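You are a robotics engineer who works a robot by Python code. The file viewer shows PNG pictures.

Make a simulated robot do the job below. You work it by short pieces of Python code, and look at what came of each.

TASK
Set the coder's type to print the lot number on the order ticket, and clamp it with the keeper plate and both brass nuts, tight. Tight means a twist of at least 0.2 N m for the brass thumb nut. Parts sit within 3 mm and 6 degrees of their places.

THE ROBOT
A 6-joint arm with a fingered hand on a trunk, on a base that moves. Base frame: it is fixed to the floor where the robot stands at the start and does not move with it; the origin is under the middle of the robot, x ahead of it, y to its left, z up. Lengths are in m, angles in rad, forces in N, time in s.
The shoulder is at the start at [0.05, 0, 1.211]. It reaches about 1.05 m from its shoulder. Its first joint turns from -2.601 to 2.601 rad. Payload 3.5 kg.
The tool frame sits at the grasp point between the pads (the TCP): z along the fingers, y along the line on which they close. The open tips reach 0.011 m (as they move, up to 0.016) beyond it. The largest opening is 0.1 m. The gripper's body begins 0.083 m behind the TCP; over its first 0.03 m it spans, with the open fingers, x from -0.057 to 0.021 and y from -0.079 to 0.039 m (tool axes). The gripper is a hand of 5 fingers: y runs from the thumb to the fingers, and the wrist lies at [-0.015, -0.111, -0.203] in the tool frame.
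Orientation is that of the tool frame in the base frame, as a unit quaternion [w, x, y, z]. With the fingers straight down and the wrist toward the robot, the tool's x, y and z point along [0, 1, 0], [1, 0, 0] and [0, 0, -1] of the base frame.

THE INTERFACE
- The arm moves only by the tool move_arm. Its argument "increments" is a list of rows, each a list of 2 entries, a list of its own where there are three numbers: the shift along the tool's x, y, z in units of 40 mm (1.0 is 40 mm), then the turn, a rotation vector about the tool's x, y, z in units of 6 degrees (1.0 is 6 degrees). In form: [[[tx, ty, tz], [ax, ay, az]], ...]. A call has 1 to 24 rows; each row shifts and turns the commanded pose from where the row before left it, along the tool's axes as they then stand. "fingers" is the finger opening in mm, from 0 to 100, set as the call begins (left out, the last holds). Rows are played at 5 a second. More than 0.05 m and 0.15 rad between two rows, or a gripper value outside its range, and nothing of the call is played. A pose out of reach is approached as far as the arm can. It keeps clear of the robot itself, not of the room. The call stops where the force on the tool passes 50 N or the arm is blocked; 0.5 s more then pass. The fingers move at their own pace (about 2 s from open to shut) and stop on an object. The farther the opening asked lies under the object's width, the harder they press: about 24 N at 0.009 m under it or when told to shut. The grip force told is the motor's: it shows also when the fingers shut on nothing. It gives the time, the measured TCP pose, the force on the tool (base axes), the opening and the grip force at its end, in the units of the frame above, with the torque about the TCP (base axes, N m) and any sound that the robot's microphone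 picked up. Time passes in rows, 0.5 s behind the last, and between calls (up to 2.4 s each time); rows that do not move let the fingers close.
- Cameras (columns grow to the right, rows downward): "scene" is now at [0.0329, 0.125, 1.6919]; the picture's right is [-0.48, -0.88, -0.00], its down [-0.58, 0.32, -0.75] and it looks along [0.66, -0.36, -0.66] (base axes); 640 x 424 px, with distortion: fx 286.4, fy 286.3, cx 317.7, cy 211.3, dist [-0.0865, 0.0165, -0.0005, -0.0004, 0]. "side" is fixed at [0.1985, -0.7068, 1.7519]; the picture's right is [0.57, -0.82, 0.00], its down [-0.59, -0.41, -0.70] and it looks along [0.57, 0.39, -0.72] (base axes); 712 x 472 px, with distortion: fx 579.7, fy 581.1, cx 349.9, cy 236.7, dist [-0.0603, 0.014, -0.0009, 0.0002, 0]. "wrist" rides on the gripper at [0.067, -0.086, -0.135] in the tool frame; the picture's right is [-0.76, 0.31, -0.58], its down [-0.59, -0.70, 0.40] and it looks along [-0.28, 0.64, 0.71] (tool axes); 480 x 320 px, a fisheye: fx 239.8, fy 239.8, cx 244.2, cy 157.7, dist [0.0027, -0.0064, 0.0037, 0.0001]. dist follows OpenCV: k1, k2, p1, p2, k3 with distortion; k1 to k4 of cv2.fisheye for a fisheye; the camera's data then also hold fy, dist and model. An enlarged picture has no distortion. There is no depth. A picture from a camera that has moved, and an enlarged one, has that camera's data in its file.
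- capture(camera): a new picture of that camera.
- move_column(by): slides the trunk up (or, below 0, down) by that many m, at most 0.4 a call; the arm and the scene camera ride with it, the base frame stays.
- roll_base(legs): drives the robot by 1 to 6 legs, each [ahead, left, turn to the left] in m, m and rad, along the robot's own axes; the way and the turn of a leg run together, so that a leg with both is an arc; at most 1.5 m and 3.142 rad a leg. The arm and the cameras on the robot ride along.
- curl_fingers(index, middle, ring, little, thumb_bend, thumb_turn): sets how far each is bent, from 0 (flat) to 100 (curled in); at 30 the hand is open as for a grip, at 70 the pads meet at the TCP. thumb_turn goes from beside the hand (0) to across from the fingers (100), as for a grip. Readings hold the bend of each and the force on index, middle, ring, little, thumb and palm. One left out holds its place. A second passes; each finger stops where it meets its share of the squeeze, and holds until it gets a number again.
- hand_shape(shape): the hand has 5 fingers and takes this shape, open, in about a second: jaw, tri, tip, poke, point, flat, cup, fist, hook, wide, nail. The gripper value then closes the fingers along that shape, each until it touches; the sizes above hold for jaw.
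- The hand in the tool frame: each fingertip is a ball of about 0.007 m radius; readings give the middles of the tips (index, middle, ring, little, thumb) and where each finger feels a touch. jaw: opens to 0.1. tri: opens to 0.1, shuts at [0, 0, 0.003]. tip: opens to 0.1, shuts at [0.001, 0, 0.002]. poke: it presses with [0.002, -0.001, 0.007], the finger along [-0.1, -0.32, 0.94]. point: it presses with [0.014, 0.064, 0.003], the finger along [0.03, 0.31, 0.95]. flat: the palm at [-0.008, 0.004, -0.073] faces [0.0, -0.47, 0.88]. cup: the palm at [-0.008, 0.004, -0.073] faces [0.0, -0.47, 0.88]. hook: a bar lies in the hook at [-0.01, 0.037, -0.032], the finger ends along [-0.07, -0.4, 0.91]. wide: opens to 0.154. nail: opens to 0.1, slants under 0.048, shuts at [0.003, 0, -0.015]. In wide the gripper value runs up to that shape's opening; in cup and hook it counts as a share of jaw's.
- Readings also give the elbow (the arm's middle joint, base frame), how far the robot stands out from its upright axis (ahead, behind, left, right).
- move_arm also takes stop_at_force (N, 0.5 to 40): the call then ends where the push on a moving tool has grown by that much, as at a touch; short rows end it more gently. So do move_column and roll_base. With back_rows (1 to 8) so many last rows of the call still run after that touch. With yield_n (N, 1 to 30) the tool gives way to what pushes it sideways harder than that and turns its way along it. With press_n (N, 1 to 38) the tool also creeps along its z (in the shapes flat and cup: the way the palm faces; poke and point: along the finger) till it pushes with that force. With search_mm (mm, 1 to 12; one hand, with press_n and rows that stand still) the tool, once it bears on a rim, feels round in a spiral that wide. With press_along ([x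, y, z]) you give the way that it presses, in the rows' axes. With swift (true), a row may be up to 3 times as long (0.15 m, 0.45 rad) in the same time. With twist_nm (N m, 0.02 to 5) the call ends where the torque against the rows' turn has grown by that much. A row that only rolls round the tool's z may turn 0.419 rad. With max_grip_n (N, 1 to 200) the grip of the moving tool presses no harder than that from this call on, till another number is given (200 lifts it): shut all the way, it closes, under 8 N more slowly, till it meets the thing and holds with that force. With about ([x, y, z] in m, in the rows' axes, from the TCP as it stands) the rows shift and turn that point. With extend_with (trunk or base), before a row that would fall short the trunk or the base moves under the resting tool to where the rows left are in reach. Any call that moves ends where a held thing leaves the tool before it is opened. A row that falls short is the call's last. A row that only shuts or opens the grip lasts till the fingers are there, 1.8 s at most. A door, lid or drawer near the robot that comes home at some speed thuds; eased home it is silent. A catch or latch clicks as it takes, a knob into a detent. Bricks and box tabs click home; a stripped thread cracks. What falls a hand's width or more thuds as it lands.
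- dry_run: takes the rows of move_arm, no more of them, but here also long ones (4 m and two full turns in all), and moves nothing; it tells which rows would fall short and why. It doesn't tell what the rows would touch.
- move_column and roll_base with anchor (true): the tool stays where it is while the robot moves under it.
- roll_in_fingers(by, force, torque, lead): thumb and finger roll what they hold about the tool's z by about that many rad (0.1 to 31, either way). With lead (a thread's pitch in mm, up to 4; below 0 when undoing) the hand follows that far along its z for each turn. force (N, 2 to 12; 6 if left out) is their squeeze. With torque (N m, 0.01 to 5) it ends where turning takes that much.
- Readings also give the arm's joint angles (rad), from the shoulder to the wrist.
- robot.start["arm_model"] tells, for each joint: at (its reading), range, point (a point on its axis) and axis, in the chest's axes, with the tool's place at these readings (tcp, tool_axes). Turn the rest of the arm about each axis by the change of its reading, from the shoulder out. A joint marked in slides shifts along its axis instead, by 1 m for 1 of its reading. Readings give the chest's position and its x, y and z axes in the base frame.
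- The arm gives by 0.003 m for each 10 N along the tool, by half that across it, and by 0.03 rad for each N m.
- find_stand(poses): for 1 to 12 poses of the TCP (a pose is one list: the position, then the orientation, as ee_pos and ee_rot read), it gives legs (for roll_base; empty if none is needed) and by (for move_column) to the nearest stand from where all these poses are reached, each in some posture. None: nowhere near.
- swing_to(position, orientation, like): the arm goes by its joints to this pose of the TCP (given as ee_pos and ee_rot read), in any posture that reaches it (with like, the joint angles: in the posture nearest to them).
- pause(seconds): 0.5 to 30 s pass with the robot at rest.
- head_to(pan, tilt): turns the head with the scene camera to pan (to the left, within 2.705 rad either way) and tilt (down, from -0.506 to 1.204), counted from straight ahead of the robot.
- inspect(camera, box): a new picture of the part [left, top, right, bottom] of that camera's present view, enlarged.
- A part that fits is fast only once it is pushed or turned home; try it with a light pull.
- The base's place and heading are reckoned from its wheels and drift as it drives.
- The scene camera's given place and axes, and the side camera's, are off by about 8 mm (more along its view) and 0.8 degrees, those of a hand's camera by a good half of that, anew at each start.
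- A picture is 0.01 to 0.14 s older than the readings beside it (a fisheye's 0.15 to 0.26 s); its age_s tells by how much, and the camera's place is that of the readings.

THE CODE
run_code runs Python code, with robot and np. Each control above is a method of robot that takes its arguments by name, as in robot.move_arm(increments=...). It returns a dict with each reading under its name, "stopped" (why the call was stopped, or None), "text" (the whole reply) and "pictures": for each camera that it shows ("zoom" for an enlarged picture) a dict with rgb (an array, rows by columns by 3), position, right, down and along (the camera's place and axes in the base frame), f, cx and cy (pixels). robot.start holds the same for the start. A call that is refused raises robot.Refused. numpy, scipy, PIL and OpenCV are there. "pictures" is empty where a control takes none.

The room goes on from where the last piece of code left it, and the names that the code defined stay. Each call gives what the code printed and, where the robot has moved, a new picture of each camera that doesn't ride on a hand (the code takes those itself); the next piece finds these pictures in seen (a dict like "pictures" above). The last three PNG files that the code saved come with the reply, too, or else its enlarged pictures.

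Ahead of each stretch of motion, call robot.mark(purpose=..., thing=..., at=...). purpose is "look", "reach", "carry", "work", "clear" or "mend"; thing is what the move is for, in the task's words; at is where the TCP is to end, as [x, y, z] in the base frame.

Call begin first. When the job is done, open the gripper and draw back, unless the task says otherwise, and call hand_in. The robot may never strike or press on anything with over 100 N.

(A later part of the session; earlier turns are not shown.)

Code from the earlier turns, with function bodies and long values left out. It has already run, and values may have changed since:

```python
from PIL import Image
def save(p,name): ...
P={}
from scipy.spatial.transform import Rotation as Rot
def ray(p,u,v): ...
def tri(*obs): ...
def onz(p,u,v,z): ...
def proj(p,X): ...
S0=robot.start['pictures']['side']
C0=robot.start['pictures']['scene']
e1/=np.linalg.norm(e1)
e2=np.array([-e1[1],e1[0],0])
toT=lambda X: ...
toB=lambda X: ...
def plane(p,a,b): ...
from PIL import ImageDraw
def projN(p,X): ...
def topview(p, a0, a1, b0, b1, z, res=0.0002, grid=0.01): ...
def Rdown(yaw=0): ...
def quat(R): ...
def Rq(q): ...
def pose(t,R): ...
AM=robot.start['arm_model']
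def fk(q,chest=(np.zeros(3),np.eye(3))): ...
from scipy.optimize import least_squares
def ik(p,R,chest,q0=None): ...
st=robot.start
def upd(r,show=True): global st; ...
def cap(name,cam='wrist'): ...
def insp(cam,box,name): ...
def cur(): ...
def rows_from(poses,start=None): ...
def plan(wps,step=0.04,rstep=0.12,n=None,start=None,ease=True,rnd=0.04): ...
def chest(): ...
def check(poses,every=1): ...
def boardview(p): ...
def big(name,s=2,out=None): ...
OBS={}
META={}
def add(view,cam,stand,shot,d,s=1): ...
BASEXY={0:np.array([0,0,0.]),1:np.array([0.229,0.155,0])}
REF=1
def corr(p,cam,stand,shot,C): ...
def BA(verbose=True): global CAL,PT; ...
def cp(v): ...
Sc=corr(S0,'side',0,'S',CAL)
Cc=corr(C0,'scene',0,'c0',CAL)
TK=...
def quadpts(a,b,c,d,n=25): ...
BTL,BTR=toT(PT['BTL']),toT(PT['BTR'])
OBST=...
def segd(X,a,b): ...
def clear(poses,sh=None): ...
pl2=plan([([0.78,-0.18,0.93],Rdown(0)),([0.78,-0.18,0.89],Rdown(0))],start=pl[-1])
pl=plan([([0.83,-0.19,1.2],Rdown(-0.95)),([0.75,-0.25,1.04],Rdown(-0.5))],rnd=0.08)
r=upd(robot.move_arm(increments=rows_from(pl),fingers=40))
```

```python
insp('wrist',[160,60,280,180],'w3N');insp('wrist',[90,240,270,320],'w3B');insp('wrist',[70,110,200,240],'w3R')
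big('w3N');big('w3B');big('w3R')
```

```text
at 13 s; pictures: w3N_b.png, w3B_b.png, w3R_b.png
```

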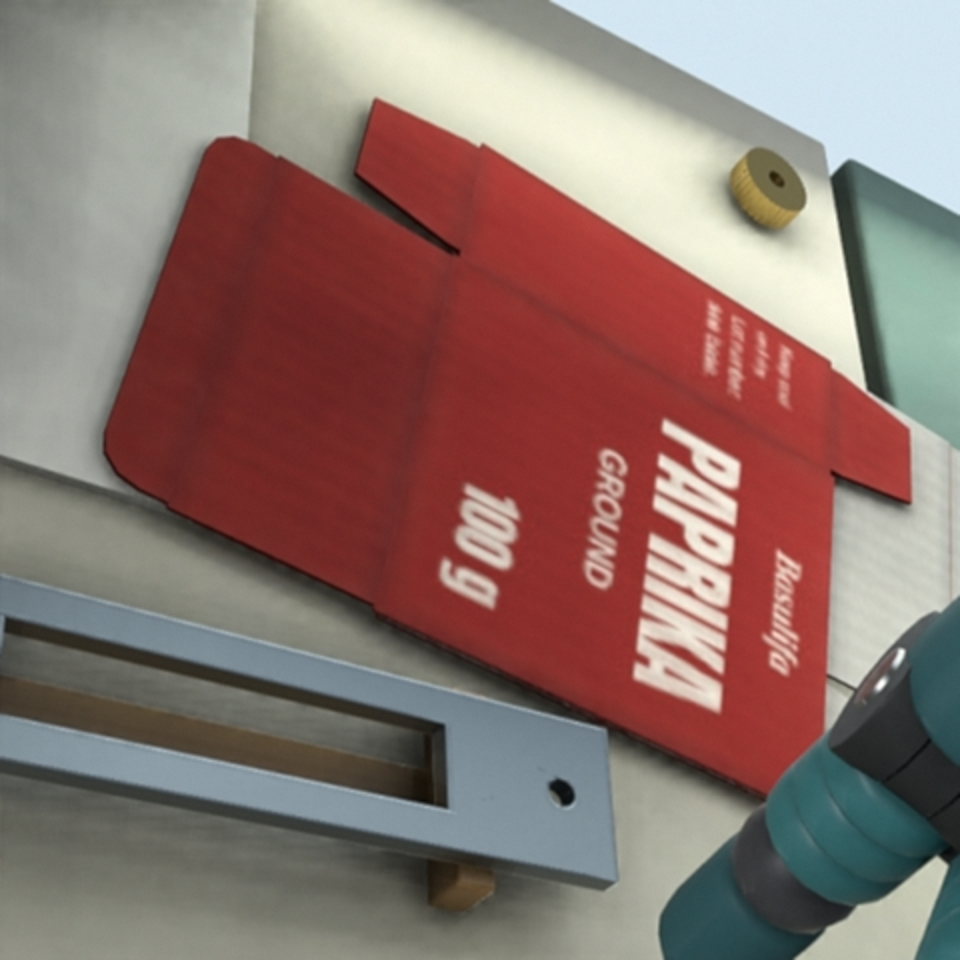

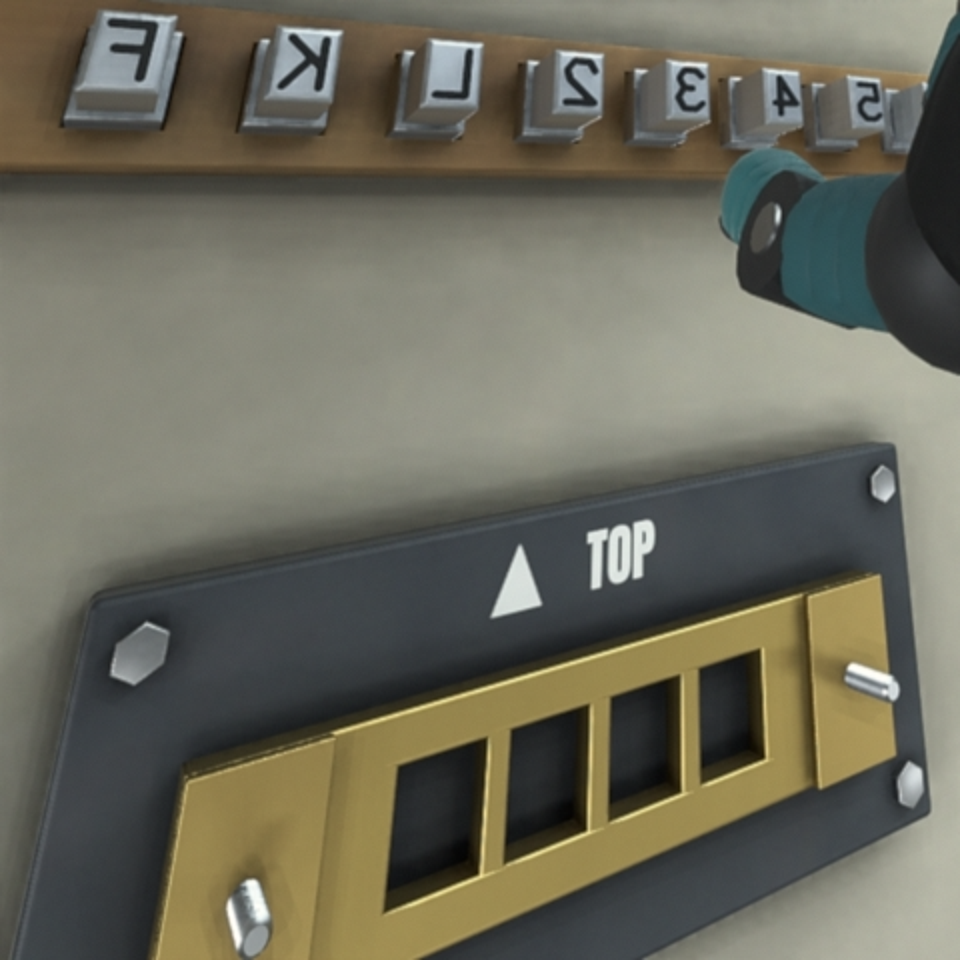

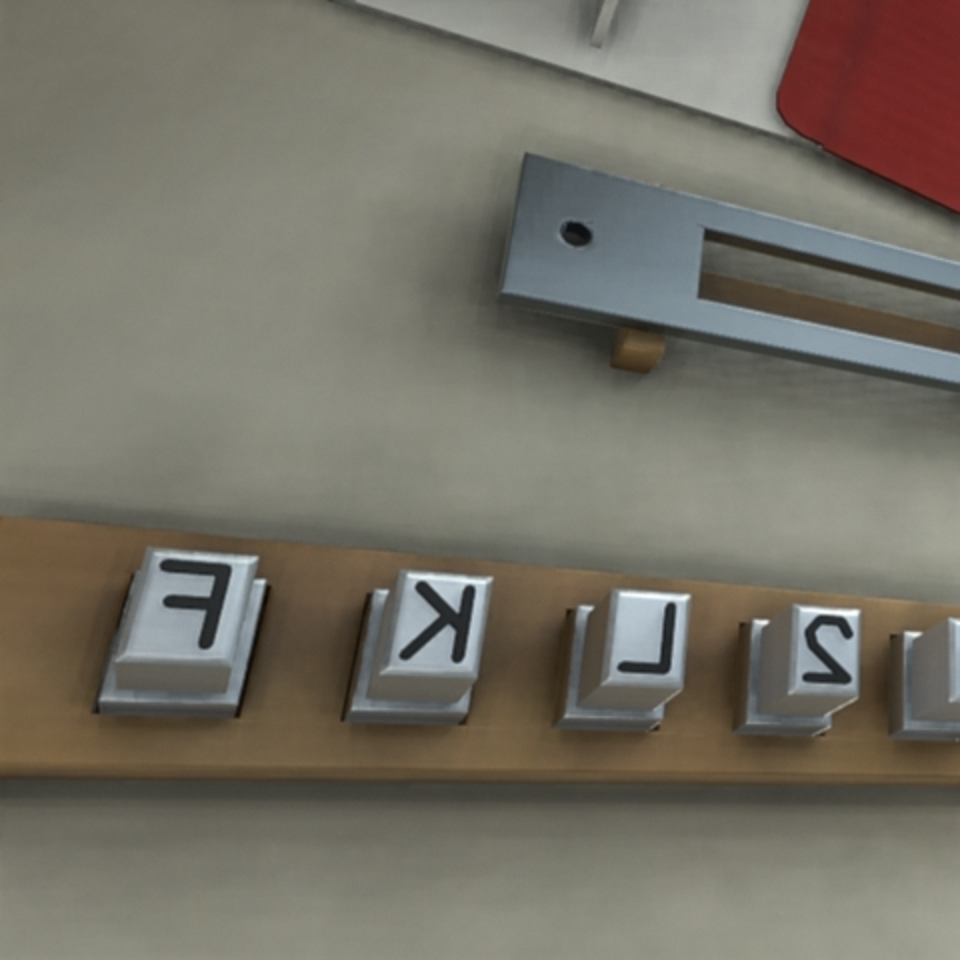

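```python
add('w3N','wrist',1,'w3',dict(nR=(777,178),kR=(561,792),kFR=(607,728),kNR=(619,880)),2)
add('w3B','wrist',1,'w3',dict(bFL=(139,655),bFR=(884,484),bNR=(912,786),TA=(520,543),TL=(490,618),TR=(543,605),s0FL=(398,765),s0NL=(385,912),s3FR=(762,647),s3NR=(766,758),pLFL=(186,778),pRFR=(880,574),pRNR=(897,754),stL=(256,939),stR=(893,690)),2)
add('w3R','wrist',1,'w3',dict(kL=(576,233),kFL=(525,152),kNL=(500,292),tF=(188,607),tK=(437,626),t2=(825,651)),2)
for k in ['tF','tK','t2','t5','t7']:
    for v in OBS: OBS[v].pop(k,None)
OBS['i_wH'].pop('s0FL');OBS['i_wH'].pop('s3NR')
# corners of type tops
add('w3R','wrist',1,'w3',dict(KFL=(399,571),KFR=(493,577),KNR=(477,680),KNL=(379,675),ZFL=(792,604),ZFR=(861,608),ZNR=(859,698),ZNL=(789,695)),2)
add('s_r1','side',0,'S',dict(KFL=(281,146),KFR=(319,175),KNR=(273,211),KNL=(235,182),ZFL=(457,285),ZFR=(497,316),ZNR=(452,354),ZNL=(412,322)))
add('w1R','wrist',1,'w1',dict(KFL=(349,226),KFR=(384,263),KNR=(346,288),KNL=(312,253),ZFL=(522,405),ZFR=(554,438),ZNR=(523,470),ZNL=(490,436),VFL=(840,737),VFR=(869,767),VNR=(843,805),VNL=(813,773)),2)
add('s_r2','side',0,'S',dict(VFL=(496,281),VFR=(540,314),VNR=(491,355),VNL=(447,320)))
BA()
```

```text
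wrist [ 0.0017  0.0011  0.0031  0.0098  0.0063 -0.0019] sd [0.0019 0.0015 0.0021 0.0016 0.0023 0.0019]
scene [ 0.0045 -0.0029 -0.0074  0.0031  0.0066  0.0045] sd [0.0025 0.003  0.0029 0.0025 0.0022 0.0023]
side [ 0.0024 -0.0024  0.0049  0.0008 -0.0002  0.0003] sd [0.0023 0.0031 0.0026 0.0026 0.0021 0.0021]
{0: array([-0.0029, -0.0029,  0.0007])}
{'c0': array([ 0.1,  0. , -0. ,  0.2, -0.3,  0.2]), 'c2': array([-0.1, -0. ,  0. , -0. ,  0.4, -0.2]), 'w0': array([-0.1, -0. ,  0.1, -0.4, -1.3,  0.3]), 'w1': array([ 0.2, -0. , -0. , -0.5,  0.3,  0.7]), 'w2': array([ 0. , -0.1,  0.1, -0.7,  0. ,  0.1]), 'w3': array([-0.1,  0.1, -0.2,  1.8,  0.6, -1.2])}
sa rms 0.63 {'pRFR': array([ 0.4, -2.2])}
w1H rms 0.54 {}
c2W rms 0.42 {}
w1R rms 0.93 {'KNL': array([-2.5, -1.4]), 'ZFR': array([0.1, 2. ])}
sb rms 0.47 {}
i_wH rms 0.74 {}
i_wR rms 0.52 {}
c_work rms 0.27 {}
i_cB rms 0.34 {}
s_board rms 0.34 {}
s_nR rms 0.03 {}
w2nL rms 0.05 {}
w2T rms 0.18 {}
w2nR rms 0.23 {}
c2B rms 0.54 {}
w3N rms 0.25 {}
w3B rms 0.44 {}
w3R rms 0.40 {}
s_r1 rms 0.42 {}
s_r2 rms 0.26 {}
BTL [0.9977 0.1192 1.1207] [1.2 1.  3. ]
BTR [ 0.9862 -0.2799  1.1195] [1.  0.9 3.1]
KFL [ 0.7898 -0.173   0.8987] [1.  0.8 3.1]
KFR [ 0.7904 -0.1889  0.8978] [0.9 0.8 3.1]
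KNL [ 0.7701 -0.1729  0.8985] [1.  0.9 3.1]
KNR [ 0.7702 -0.1888  0.8982] [0.9 0.8 3.1]
TA [ 0.6585 -0.2539  0.8721] [1.  0.9 3.1]
TL [ 0.6437 -0.2476  0.8701] [1.  0.9 3.1]
TR [ 0.6438 -0.2611  0.871 ] [1.  0.9 3.1]
VFL [ 0.788  -0.4011  0.8989] [0.9 0.7 3.3]
VFR [ 0.7888 -0.4162  0.898 ] [0.9 0.7 3.3]
VNL [ 0.769  -0.3988  0.898 ] [0.9 0.7 3.3]
VNR [ 0.7695 -0.4142  0.897 ] [0.9 0.7 3.3]
ZFL [ 0.7893 -0.2486  0.8986] [0.9 0.8 3.1]
ZFR [ 0.7897 -0.2645  0.898 ] [0.9 0.7 3.1]
ZNL [ 0.7694 -0.2487  0.8992] [0.9 0.8 3.1]
ZNR [ 0.7697 -0.2645  0.8984] [0.9 0.8 3.1]
bFL [ 0.6545 -0.1705  0.875 ] [1. 1. 3.]
bFR [ 0.6528 -0.3785  0.8748] [0.9 0.9 3.1]
bNL [ 0.5764 -0.1701  0.875 ] [1.1 1.1 3. ]
bNR [ 0.5748 -0.3779  0.8745] [1.  1.  3.1]
kFL [ 0.9047 -0.1849  0.8755] [1.  0.8 3.2]
kFR [ 0.9037 -0.3686  0.8755] [0.9 0.7 3.3]
kL [ 0.8846 -0.1982  0.8764] [1.  0.8 3.2]
kNL [ 0.8652 -0.1844  0.8753] [1.  0.8 3.3]
kNR [ 0.8643 -0.3685  0.8752] [0.8 0.7 3.3]
kR [ 0.8839 -0.3543  0.8753] [0.8 0.7 3.3]
nL [1.0087 0.1624 0.8704] [1.3 1.2 3.7]
nR [ 1.1374 -0.4629  0.8679] [1.1 0.8 3.6]
pLFL [ 0.6329 -0.1825  0.8837] [1. 1. 3.]
pLNL [ 0.5878 -0.1827  0.8847] [1.1 1.1 3. ]
pRFR [ 0.6306 -0.3667  0.8838] [0.9 0.9 3.1]
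pRNR [ 0.5871 -0.3667  0.883 ] [1.  1.  3.1]
s0FL [ 0.6225 -0.2253  0.88  ] [1. 1. 3.]
s0NL [ 0.5981 -0.2255  0.8796] [1. 1. 3.]
s3FR [ 0.6216 -0.3235  0.8809] [1.  0.9 3.1]
s3NR [ 0.5976 -0.3237  0.8805] [1.  1.  3.1]
stL [ 0.6104 -0.1963  0.904 ] [1. 1. 3.]
stR [ 0.6091 -0.3523  0.904 ] [0.9 0.9 3. ]
at 13 s; pictures: none, as the robot has not moved
```

```python
MOUNT_P=None
def tool_from_cam(p):
    # nominal mount from the start picture
    Rc=np.stack([p['right'],p['down'],p['along']],1);R=Rc@MR.T;return np.array(p['position'])-R@MP,R
Rc0=np.stack([P['w0']['right'],P['w0']['down'],P['w0']['along']],1);R0=Rq(robot.start['ee_rot']);MR=R0.T@Rc0;MP=R0.T@(P['w0']['position']-np.array(robot.start['ee_pos']));print(MP,MR)
for n in ['w1','w1H','w2','w2T','w3','w3N','w3R']:
    p,R=tool_from_cam(P[n]);print(n,toT(p),toT(P[n]['ee'][0]),np.degrees(toT(R[:,2])[:2]).round(2))
z=insp('wrist',[195,150,295,270],'w3F')
def overlay(view,segs=(),pts=(),balls=(),s=2,out='a.png',c=None):
    c=c or cp(view);im=Image.fromarray(np.asarray(P[view]['rgb']).astype(np.uint8));im=im.resize((im.width*s,im.height*s),Image.BICUBIC);d=ImageDraw.Draw(im)
    f=lambda X:tuple((projN(c,np.array(X))+.5)*s-.5)
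    for a,b in segs: d.line([f(a),f(b)],fill=(255,0,0))
    for X in pts:
        u,v=f(X);d.line([(u-4,v),(u+4,v)],fill=(0,255,0));d.line([(u,v-4),(u,v+4)],fill=(0,255,0))
    for X,r in balls:
        w=X-c['position'];w/=np.linalg.norm(w);a=np.cross(w,[0,0.1,1]);a/=np.linalg.norm(a);b=np.cross(w,a)
        d.line([f(X+r*(np.cos(t)*a+np.sin(t)*b)) for t in np.linspace(0,2*np.pi,40)],fill=(255,255,0))
    im.save(out)
META['w3F']=('wrist',1,'none');p,R=tool_from_cam(z)
overlay('w3F',balls=[(p+R@np.array(st['fingertips'][i]),.007) for i in(0,4)],pts=[p])
z=insp('side',[290,230,408,309],'s3F');META['s3F']=('side',0,'S')
overlay('s3F',balls=[(p+R@np.array(st['fingertips'][i]),.007) for i in range(5)],pts=[p],out='b.png',s=1)
```

```text
[ 0.0655 -0.0862 -0.1343] [[-0.7583 -0.5875 -0.2825]
 [ 0.3064 -0.7037  0.6411]
 [-0.5754  0.3996  0.7136]]
w1 [ 0.5551 -0.3167  1.0683] [ 0.5553 -0.3171  1.0654] [ 0.18 -0.03]
w1H [ 0.5551 -0.3167  1.0683] [ 0.5553 -0.3171  1.0654] [ 0.18 -0.03]
w2 [1.0216 0.082  1.202 ] [1.0224 0.0845 1.201 ] [-0.34  0.01]
w2T [1.0216 0.082  1.202 ] [1.0224 0.0845 1.201 ] [-0.34  0.01]
w3 [ 0.7502 -0.2482  1.0418] [ 0.7496 -0.2469  1.0394] [ 0.34 -0.17]
w3N [ 0.7502 -0.2482  1.0418] [ 0.7496 -0.2469  1.0394] [ 0.34 -0.17]
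w3R [ 0.7502 -0.2482  1.0418] [ 0.7496 -0.2469  1.0394] [ 0.34 -0.17]
at 13 s; pictures: a.png, s3F.png, b.png
```

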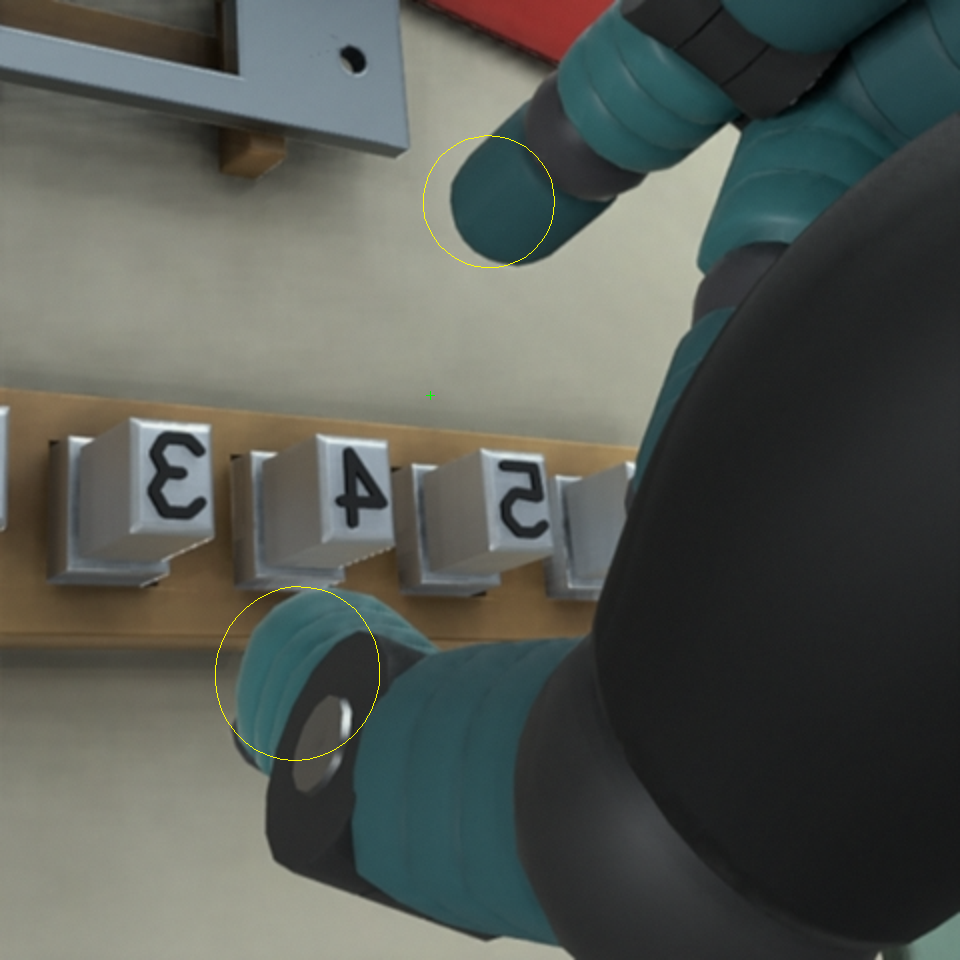

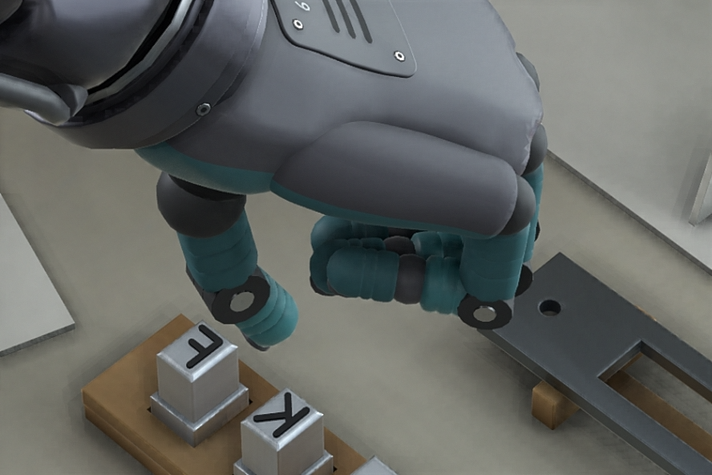

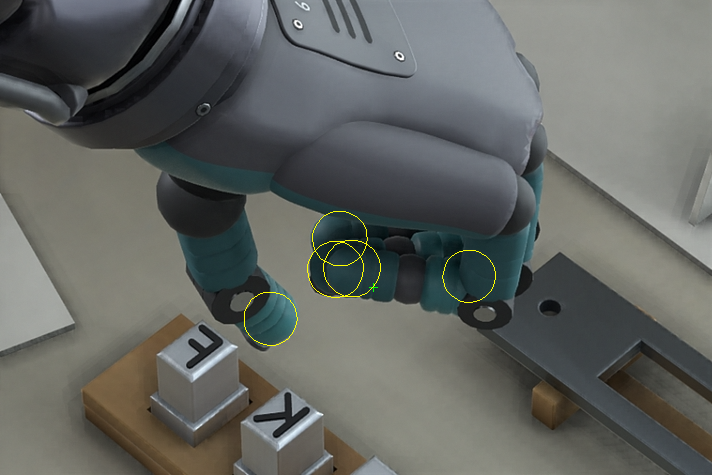

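```python
P['w0']['ee']=(np.array(robot.start['ee_pos']),Rq(robot.start['ee_rot']))
for n in ['w0','w1','w2','w3']:
    p=P[n];Rc=np.stack([p['right'],p['down'],p['along']],1);pe,Re=p['ee']
    print(n,'MP',Re.T@(p['position']-pe),'cam-frame offset',Rc.T@(pe-p['position']),'rot',Rot.from_matrix(MR.T@Re.T@Rc).as_rotvec())
print(st['text'])
print(toT(fk(st['joint angles'],chest())[0]), toT(fk(AM['at'],(np.array(robot.start['chest position']),np.array(robot.start['chest axes']).T))[0]),toT(robot.start['ee_pos']))
print(robot.dry_run(increments=[[[0,0,0],[0,0,0]]])['text'])
```

```text
w0 MP [ 0.0655 -0.0862 -0.1343] cam-frame offset [-0.0012  0.0315  0.1696] rot [-0.  0. -0.]
w1 MP [ 0.0663 -0.0866 -0.1369] cam-frame offset [-0.0025  0.0328  0.1719] rot [0.0007 0.0032 0.0017]
w2 MP [ 0.065  -0.0839 -0.135 ] cam-frame offset [-0.0032  0.0331  0.1685] rot [-0.0002  0.0018 -0.0041]
w3 MP [ 0.0651 -0.0851 -0.1365] cam-frame offset [-0.0036  0.0328  0.1704] rot [-0.0005  0.0024 -0.0025]
time_s: 12.7
ee_pos: [0.6975, -0.3693, 1.0394]
ee_rot: [0.002, 0.899, 0.437, 0.003]
ft_force: [0.0, 0.5, 0.0]
wrist_torque: [0.02, 0.01, -0.01]
opening: 0.0375
gripper_force: 0.0
shape: tip
bend: [52.0, 91.0, 93.0, 96.0, 53.0, 100.0]
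finger forces: [0.1, 0.0, 0.1, 0.1, 0.1, 0.0]
fingertips: [[-0.0003, 0.0268, 0.0046], [-0.0076, -0.0112, -0.0323], [-0.0242, -0.0174, -0.0409], [-0.032, -0.0154, -0.0493], [0.0007, -0.0282, 0.0032]]
joint angles: [0.967, 1.625, 0.0, 0.086, 0.218, -1.007, -0.358]
elbow: [0.5436, -0.2303, 1.2373]
joints allow a turn about the tool's z of: [2.269, -1.92]
trunk travel left (down, up): [-0.706, 0.004]
robot x, y, heading: [0.2291, 0.1548, 0.001]
stands out: [0.51, 0.339, 0.32, 0.585]
chest position: [0.2292, 0.1524, 1.2109]
chest axes: [[1.0, -0.0026, 0.0011], [0.0026, 1.0, 0.0004], [-0.0011, -0.0004, 1.0]]
head pan, tilt: [-0.951, 0.798]
[ 0.751  -0.2477  1.0396] [ 0.3589 -0.505   1.0668] [ 0.3562 -0.5055  1.0667]
every row is in reach
fingertips at the last pose, as now bent (base frame): [[0.72, -0.389, 1.035], [0.685, -0.372, 1.071], [0.671, -0.38, 1.08], [0.667, -0.389, 1.088], [0.677, -0.355, 1.036]]
at 13 s; pictures: scene, side
```

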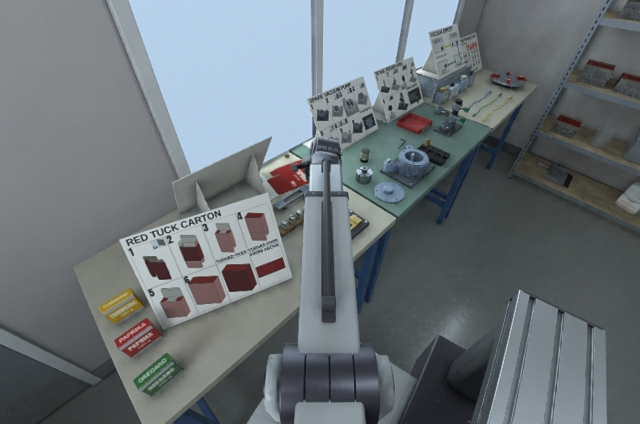

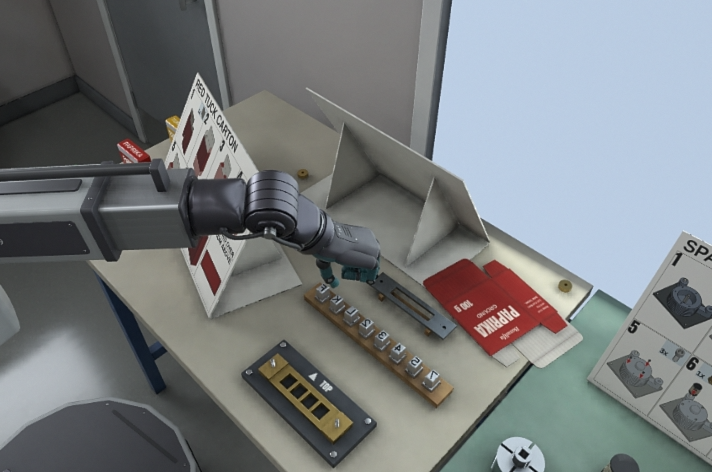

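```python
MS=[]
def mount_sample(p):
    global MP,MR
    Rc=np.stack([p['right'],p['down'],p['along']],1);pe,Re=p['ee'];MS.append((Re.T@(p['position']-pe),Re.T@Rc))
    MP=np.mean([m[0] for m in MS]+[np.array([.067,-.086,-.135])],0);MR=Rot.from_matrix([m[1] for m in MS]).mean().as_matrix()
for n in ['w0','w1','w2','w3']: mount_sample(P[n])
CMD=tool_from_cam(P['w3'])
def pr(tag,pose):
    p,R=pose;y=R[:,1];print(tag,toT(p),'yaw %.2f'%np.degrees(np.arctan2(y@e2,y@e1)),'tilt',np.degrees(toT(R[:,2])[:2]).round(2))
def go(wps,pk={},**kw):
    global CMD
    pl=plan(wps,start=CMD,**pk)+[]
    hold=kw.pop('hold',0);pl=pl+[pl[-1]]*hold
    r=upd(robot.move_arm(increments=rows_from(pl,CMD),**kw));CMD=pl[-1]
    if r['stopped']: print(r['text'])
    return r
def look(name):
    p=cap(name);mount_sample(p);pr('cam-derived',tool_from_cam(p));pr('commanded  ',CMD);return p
YAW=np.radians(-0.4)
r=go([([0.780,-0.183,0.955],Rdown(YAW)),([0.780,-0.181,0.895],Rdown(YAW))],pk=dict(step=0.03,rnd=0.025))
look('w4');z=insp('wrist',[185,165,275,255],'w4T');big('w4T')
z=insp('side',[285,255,403,334],'s4T')
```

```text
t 14.8 T [ 0.783  -0.1825  0.8937] yaw -0.31 tilt [0. 0.] F [ 0.6  0.2 -0.9] Tq [0. 0. 0.] open 0.0375 grip 0.1 stop None
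cam-derived [ 0.7818 -0.1822  0.8939] yaw -0.33 tilt [ 0.   -0.06]
commanded   [ 0.78  -0.181  0.895] yaw -0.40 tilt [0. 0.]
at 15 s; pictures: scene, side, w4T.png, w4T_b.png, s4T.png
```

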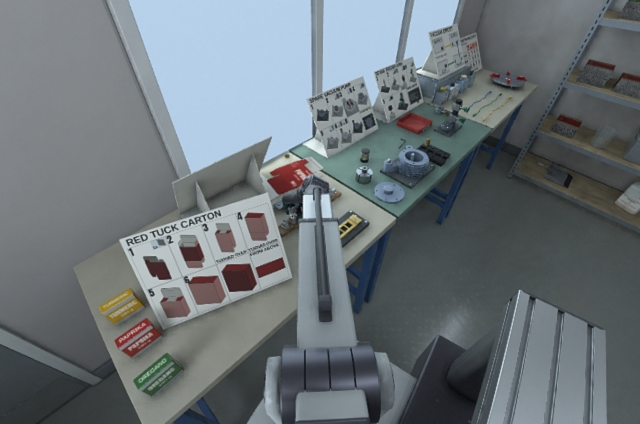

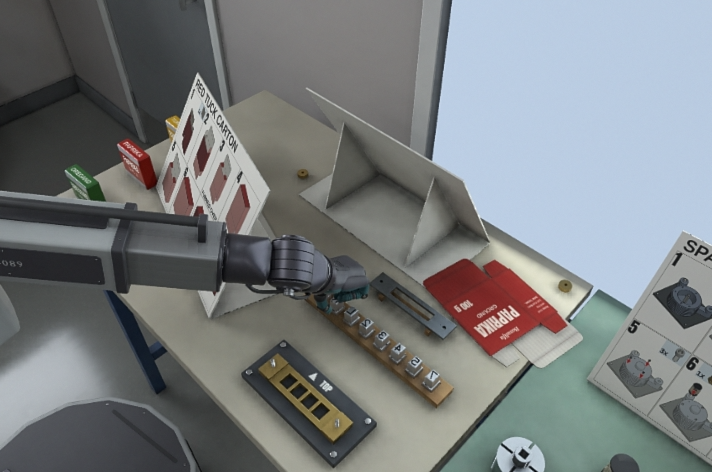

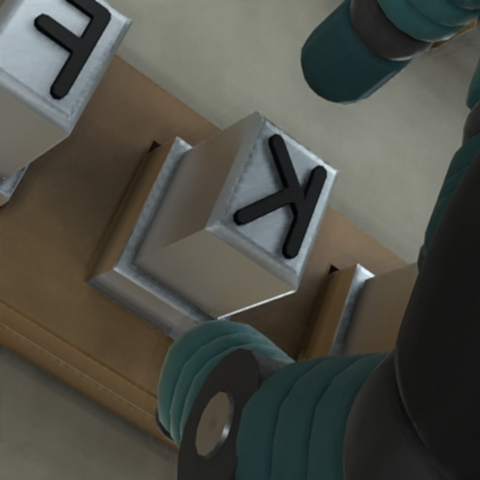

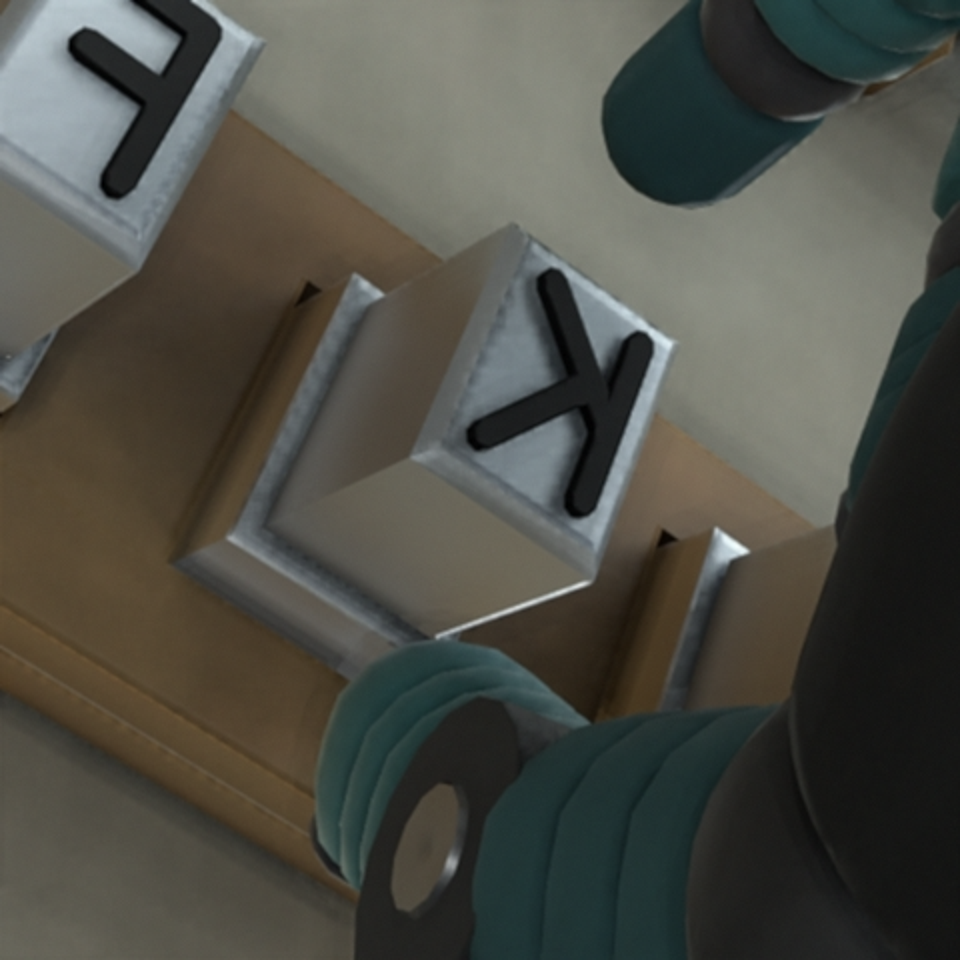

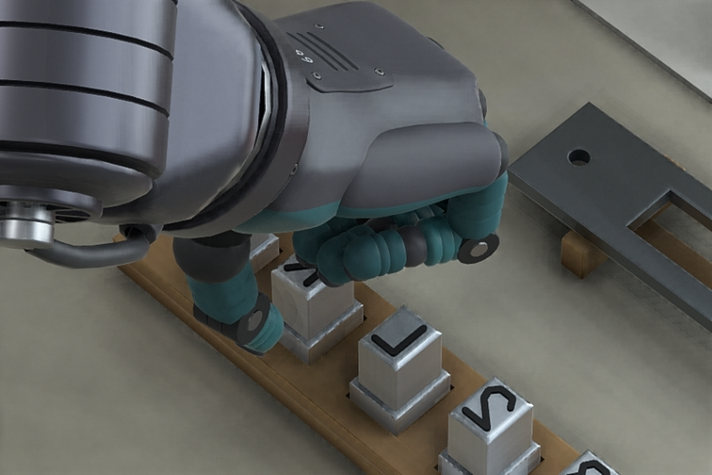

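```python
add('w4T','wrist',1,'w4',dict(KFL=(514,224),KFR=(678,343),KNR=(594,582),KNL=(412,458)),2)
insp('wrist',[190,60,330,200],'w4K');big('w4K')
BA(False);print(CAL['cam']['wrist'],{k:(v*1000).round(1) for k,v in CAL['shot'].items()})
for k in ['KFL','KFR','KNL','KNR']: print(k,toT(PT[k]))
def true_tool(view):
    """tool pose in the fitted world, from the fitted camera pose"""
    c=cp(view);Rc=np.stack([c['right'],c['down'],c['along']],1);d=CAL['cam']['wrist']
    Rn=Rc@Rot.from_rotvec(d[3:]).as_matrix().T;on=c['position']-Rn@d[:3];R=Rn@MR.T;return on-R@MP,R
p,R=true_tool('w4T');pr('tool',(p,R));META['s4T']=('side',0,'S')
B=[(p+R@np.array(st['fingertips'][i]),.007) for i in(0,4)]
overlay('w4T',balls=B,pts=[p]+[PT[k] for k in ['KFL','KFR','KNL','KNR']],out='a.png');overlay('s4T',balls=B,pts=[p]+[PT[k] for k in ['KFL','KFR','KNL','KNR']],out='b.png',s=2)
```

```text
[ 0.0024  0.0018  0.0036  0.0093  0.0035 -0.0039] {'c0': array([ 0. ,  0.1, -0. ,  0.5, -0.3,  0.2]), 'c2': array([-0.1, -0. ,  0. , -0.4,  0.5, -0.2]), 'none': array([-0.,  0.,  0., -0.,  0., -0.]), 'w0': array([-0.1, -0.1,  0.2, -0.4, -1.7,  0.2]), 'w1': array([ 0. ,  0. , -0.1, -0.2,  0.7,  0.8]), 'w2': array([-0. , -0.1,  0. , -0.6,  0.1, -0.1]), 'w3': array([-0.1,  0.2, -0.4,  2.4,  0.8, -0.9]), 'w4': array([ 0.2, -0.1,  0.2, -0.3, -0.5,  0.1])}
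KFL [ 0.7889 -0.1732  0.8971]
KFR [ 0.7894 -0.1891  0.8963]
KNL [ 0.7692 -0.1731  0.8971]
KNR [ 0.7694 -0.189   0.8967]
tool [ 0.7821 -0.1822  0.8942] yaw -0.32 tilt [ 0.03 -0.07]
at 15 s; pictures: w4K_b.png, a.png, b.png
```

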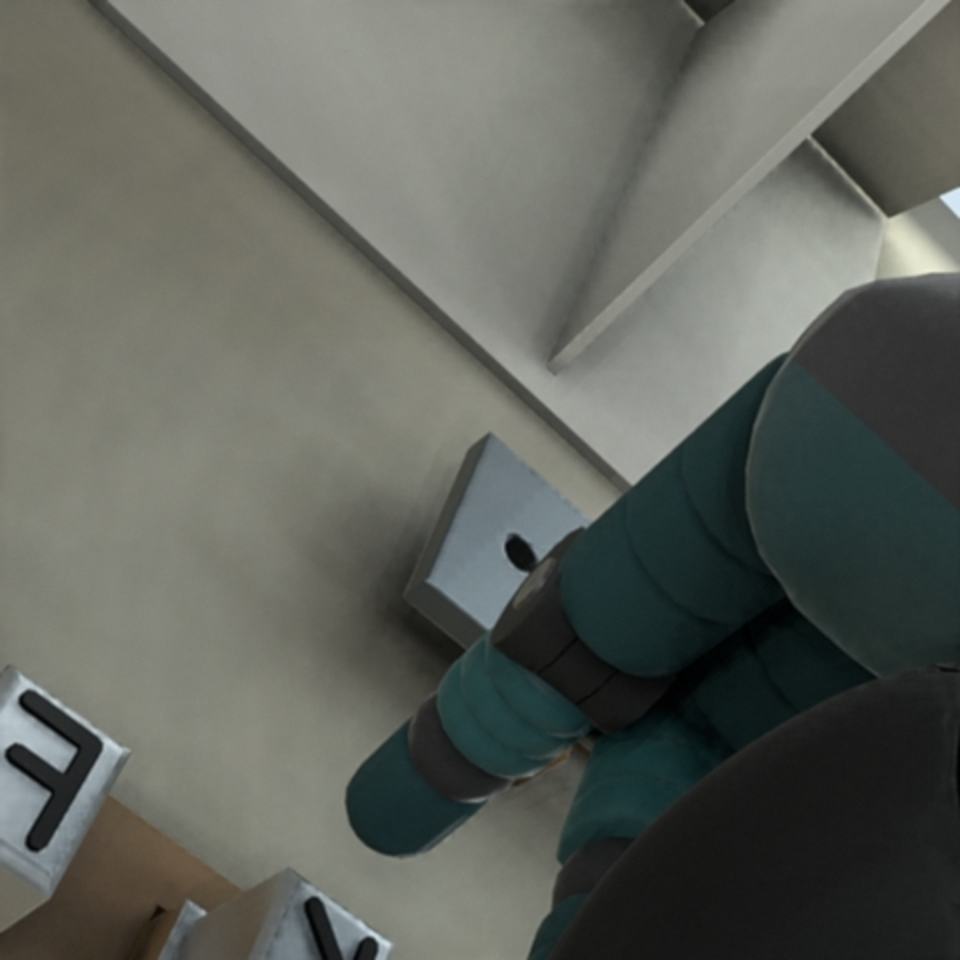

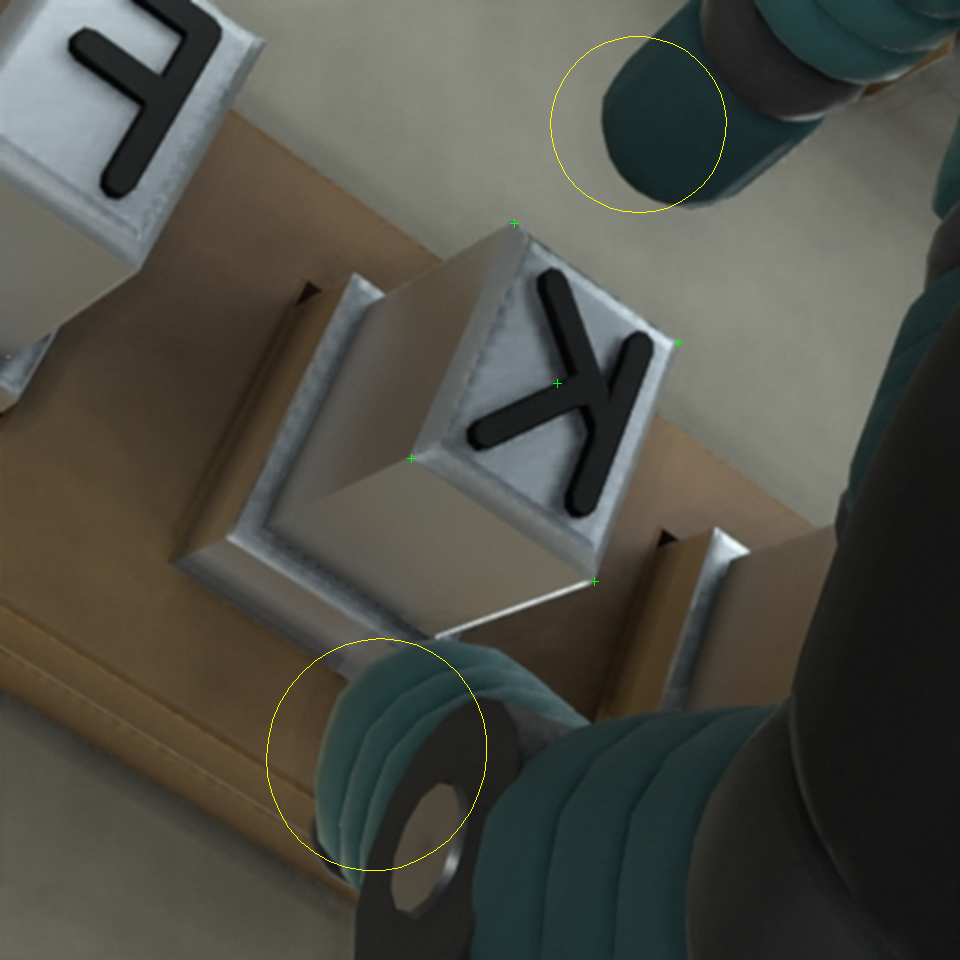

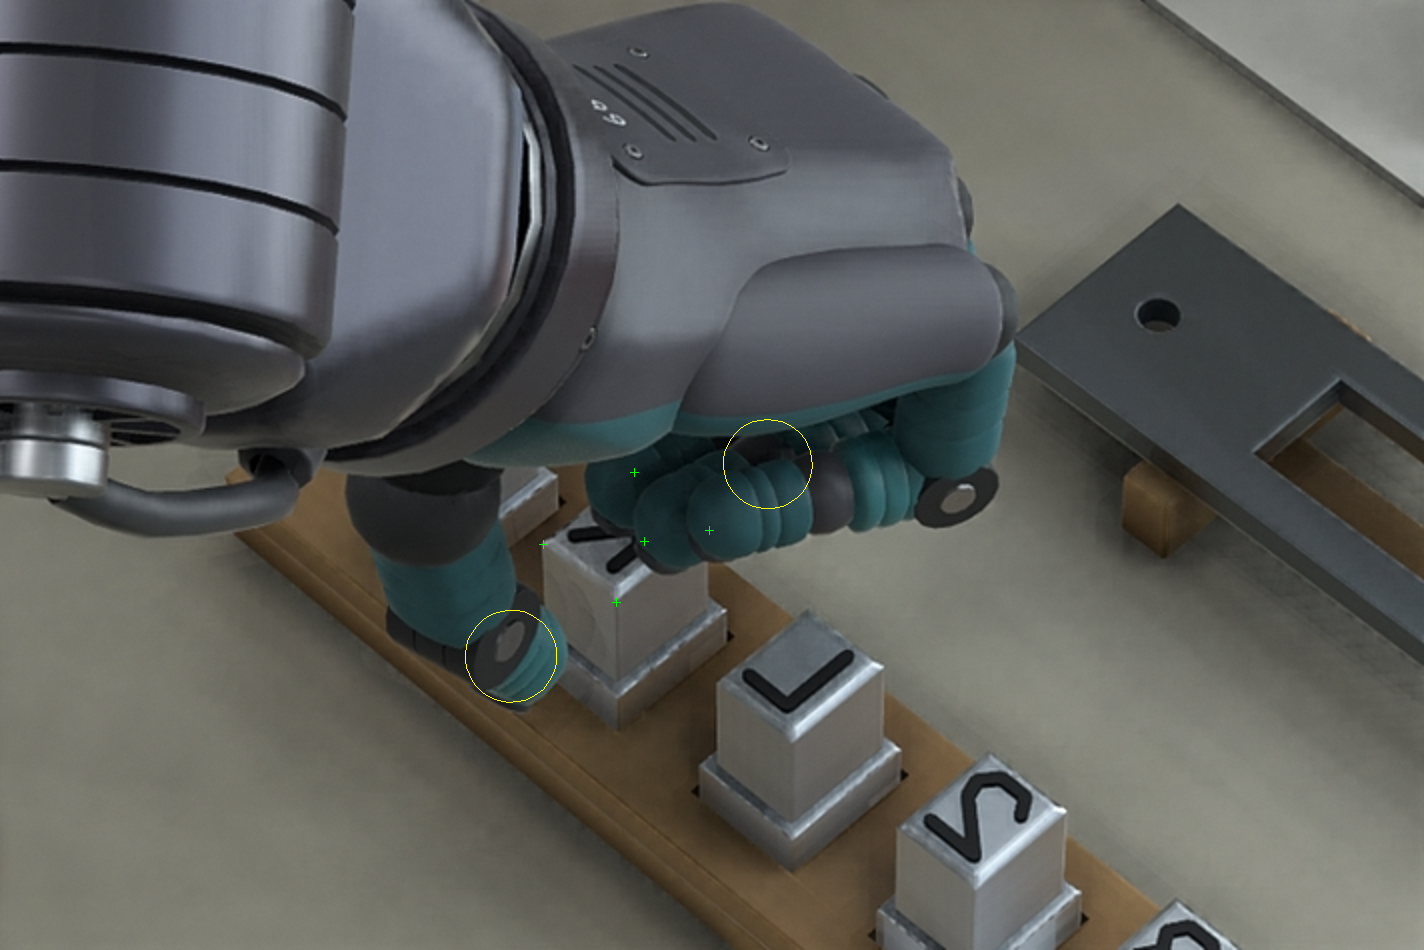

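```python
add('w4K','wrist',1,'w4',dict(kL=(521,552),kFL=(490,432),kNL=(426,582),KFL=(289,868)),2)
TIPS=[]  # (view, wrist view giving the tool pose, tool point, uv, sigma px)
u2=lambda u,v:((u+.5)/2-.5,(v+.5)/2-.5)
TIPS+=[('w4T','w4T',np.array(st['fingertips'][0]),u2(686,124),4),('w4T','w4T',np.array(st['fingertips'][4]),u2(430,757),6),('s4T','w4T',np.array(st['fingertips'][4]),u2(522,657),3),('s3F','w3R',np.array(st['fingertips'][4]),(272,318),3)]
def tool_of(view,C):
    c=corr(P[view],*META[view],C);Rc=np.stack([c['right'],c['down'],c['along']],1);d=C['cam']['wrist']
    Rn=Rc@Rot.from_rotvec(d[3:]).as_matrix().T;on=c['position']-Rn@d[:3];R=Rn@MR.T;return on-R@MP,R
def BA(verbose=True,show=None):
    global CAL,PT
    names=sorted({k for v in OBS.values() for k in v});names=[k for k in names if len({META[v][2] for v in OBS if k in OBS[v]})>=2]
    shots=sorted({META[v][2] for v in OBS if META[v][0]!='side'});stands=sorted({META[v][1] for v in OBS if META[v][0]!='side'}-{REF})
    X0=np.array([tri(*[(P[v],*OBS[v][k]) for v in OBS if k in OBS[v]])[0] for k in names])
    def unpack(x):
        C={'cam':{c:x[6*i:6*i+6] for i,c in enumerate(['wrist','scene','side'])}};j=18
        C['shot']={s:x[j+6*i:j+6*i+6] for i,s in enumerate(shots)};j+=6*len(shots)
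        C['stand']={s:x[j+3*i:j+3*i+3] for i,s in enumerate(stands)};j+=3*len(stands)
        return C,dict(zip(names,x[j:].reshape(-1,3)))
    sig=np.r_[[.003]*3+[.006]*3,[.006]*3+[.01]*3,[.006]*3+[.01]*3,np.tile([.0007]*3+[.002]*3,len(shots)),np.tile([.008,.008,.01],len(stands))]
    def res(x,det=False):
        C,X=unpack(x);out=[];D={}
        for v in OBS:
            ks=[k for k in OBS[v] if k in X]
            if not ks: continue
            e=projN(corr(P[v],*META[v],C),np.array([X[k] for k in ks]))-np.array([OBS[v][k] for k in ks]);out.append(e.ravel()/0.7);D[v]=dict(zip(ks,e))
        for i,(v,w,t,uv,s) in enumerate(TIPS):
            p,R=tool_of(w,C);e=projN(corr(P[v],*META[v],C),p+R@t)-uv;out.append(e/s);D['tip%d'%i]={v:e}
        if det: return D
        return np.r_[np.concatenate(out),x[:len(sig)]/sig]
    s=least_squares(res,np.r_[np.zeros(len(sig)),X0.ravel()],loss='soft_l1',f_scale=2,x_scale=1e-3)
    CAL,PT=unpack(s.x);cov=np.linalg.inv(s.jac.T@s.jac);sd=np.sqrt(np.diag(cov));Cs,Xs=unpack(sd)
    if verbose:
        for c in CAL['cam']: print(c,CAL['cam'][c],'sd',Cs['cam'][c])
        print(CAL['stand'])
        for k,v in CAL['shot'].items(): print(' ',k,(v*1000).round(1))
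        print([(v,round(float(np.sqrt(np.mean(np.array(list(d.values()))**2))),2),{k:e.round(1) for k,e in d.items() if np.abs(e).max()>2}) for v,d in res(s.x,True).items()])
        for k in (show or names): print(k,toT(PT[k]),(Xs[k]*1000).round(1))
BA();true_tool=lambda v:tool_of(v,CAL);pr('tool',true_tool('w4T'))
```

```text
wrist [-0.0009  0.0014  0.0045  0.0066  0.0036 -0.0019] sd [0.0006 0.0005 0.0009 0.002  0.0023 0.002 ]
scene [ 0.0032 -0.0027 -0.0071 -0.0003  0.0066  0.0048] sd [0.0022 0.0025 0.0024 0.0027 0.0025 0.0024]
side [ 0.0021 -0.0018  0.0067 -0.0009 -0.0011  0.0034] sd [0.0022 0.0024 0.0022 0.0024 0.0022 0.0019]
{0: array([-0.0029, -0.0021, -0.001 ])}
  c0 [ 0.3  0.  -0.1  0.4 -0.7  0.4]
  c2 [-0.3  0.1  0.2 -0.1  0.8 -0.7]
  w0 [-0.3 -0.   0.3 -0.6 -2.8  1.3]
  w1 [ 0.5  0.2 -0.1  0.   0.5  0.5]
  w2 [-0.2  0.1  0.2 -0.6  1.  -1.1]
  w3 [-0.5 -0.  -0.8  2.   1.1 -1.8]
  w4 [ 0.6 -0.4  0.2 -0.4 -0.5  1.1]
[('sa', 0.65, {'pRFR': array([ 0.4, -2.3])}), ('w1H', 0.54, {}), ('c2W', 0.42, {}), ('w1R', 0.93, {'KNL': array([-2.4, -1.6]), 'ZFR': array([0.2, 2. ])}), ('sb', 0.48, {}), ('i_wH', 0.74, {}), ('i_wR', 0.4, {}), ('c_work', 0.25, {}), ('i_cB', 0.33, {}), ('s_board', 0.35, {}), ('s_nR', 0.05, {}), ('w2nL', 0.06, {}), ('w2T', 0.16, {}), ('w2nR', 0.09, {}), ('c2B', 0.55, {}), ('w3N', 0.21, {}), ('w3B', 0.42, {}), ('w3R', 0.36, {}), ('s_r1', 0.41, {}), ('s_r2', 0.25, {}), ('w4T', 0.08, {}), ('w4K', 0.23, {}), ('tip0', 1.92, {'w4T': array([-2.7,  0.1])}), ('tip1', 0.32, {}), ('tip2', 2.29, {'s4T': array([-0.6, -3.2])}), ('tip3', 0.95, {})]
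BTL [0.9983 0.1202 1.1167] [1.  0.8 1.4]
BTR [ 0.9862 -0.2791  1.1148] [1.  0.9 1.2]
KFL [ 0.7894 -0.1713  0.8939] [0.7 0.6 1. ]
KFR [ 0.7898 -0.1873  0.8931] [0.7 0.6 1. ]
KNL [ 0.7696 -0.1712  0.8938] [0.7 0.6 1. ]
KNR [ 0.7697 -0.1871  0.8935] [0.7 0.6 1. ]
TA [ 0.6574 -0.2522  0.8678] [0.7 0.7 1. ]
TL [ 0.6426 -0.2459  0.866 ] [0.7 0.7 1. ]
TR [ 0.6426 -0.2594  0.8668] [0.7 0.7 1. ]
VFL [ 0.7872 -0.3999  0.8941] [0.9 0.8 1.3]
VFR [ 0.788  -0.415   0.8931] [0.9 0.8 1.3]
VNL [ 0.7681 -0.3976  0.8933] [0.9 0.8 1.3]
VNR [ 0.7685 -0.413   0.8922] [0.9 0.8 1.3]
ZFL [ 0.7886 -0.2471  0.8939] [0.7 0.6 1.1]
ZFR [ 0.789  -0.2631  0.8933] [0.7 0.6 1.1]
ZNL [ 0.7686 -0.2471  0.8947] [0.7 0.6 1. ]
ZNR [ 0.7689 -0.263   0.8938] [0.7 0.6 1. ]
bFL [ 0.6535 -0.1686  0.8709] [0.7 0.7 1. ]
bFR [ 0.6516 -0.3771  0.8704] [0.8 0.8 1.1]
bNL [ 0.5752 -0.1682  0.8711] [0.8 0.8 1. ]
bNR [ 0.5734 -0.3763  0.8704] [0.8 0.8 1. ]
kFL [ 0.9043 -0.1834  0.8706] [0.9 0.7 1.2]
kFR [ 0.9031 -0.3675  0.8702] [0.9 0.8 1.3]
kL [ 0.8842 -0.1967  0.8714] [0.9 0.7 1.1]
kNL [ 0.8645 -0.1829  0.8707] [0.9 0.7 1.2]
kNR [ 0.8636 -0.3673  0.87  ] [0.8 0.8 1.3]
kR [ 0.8832 -0.3531  0.8701] [0.8 0.8 1.2]
nL [1.0093 0.1646 0.8651] [1.2 1.1 2.1]
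nR [ 1.1373 -0.4624  0.8617] [1.3 1.1 1.7]
pLFL [ 0.6319 -0.1806  0.8797] [0.7 0.7 1. ]
pLNL [ 0.5867 -0.1809  0.8808] [0.8 0.8 1.1]
pRFR [ 0.6294 -0.3651  0.8795] [0.8 0.8 1.1]
pRNR [ 0.5858 -0.3652  0.8789] [0.8 0.8 1.1]
s0FL [ 0.6214 -0.2236  0.8761] [0.7 0.7 1. ]
s0NL [ 0.5969 -0.2237  0.8757] [0.7 0.7 1. ]
s3FR [ 0.6204 -0.3219  0.8767] [0.7 0.7 1. ]
s3NR [ 0.5964 -0.322   0.8764] [0.8 0.8 1.1]
stL [ 0.6094 -0.1945  0.9001] [0.7 0.7 0.9]
stR [ 0.6079 -0.3507  0.8998] [0.7 0.7 1. ]
tool [ 0.7825 -0.1824  0.8942] yaw -0.26 tilt [ 0.03 -0.08]
at 15 s; pictures: none, as the robot has not moved
```

```python
def rel(d,dyaw=0,**kw):
    R=Rot.from_rotvec([0,0,dyaw]).as_matrix()@CMD[1]
    return go([(toT(CMD[0])+np.array(d),R)],**kw)
r=rel([-0.0024,0.003,-0.0052],fingers=30,pk=dict(n=2))
look('w5');z=insp('wrist',[185,165,275,255],'w5T');big('w5T');print(st['fingertips'])
```

```text
t 15.6 T [ 0.779  -0.1783  0.888 ] yaw -0.31 tilt [0. 0.] F [0.4 0.4 0.4] Tq [-0.005  0.03   0.03 ] open 0.0276 grip 0.0 stop None
cam-derived [ 0.7784 -0.1782  0.8881] yaw -0.28 tilt [-0.01  0.02]
commanded   [ 0.7776 -0.178   0.8898] yaw -0.40 tilt [0. 0.]
[[0.0011, 0.0224, 0.0041], [-0.0076, -0.0112, -0.0323], [-0.0242, -0.0174, -0.0409], [-0.032, -0.0154, -0.0493], [0.0007, -0.0235, 0.0028]]
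at 16 s; pictures: scene, side, w5.png, w5T.png, w5T_b.png
```

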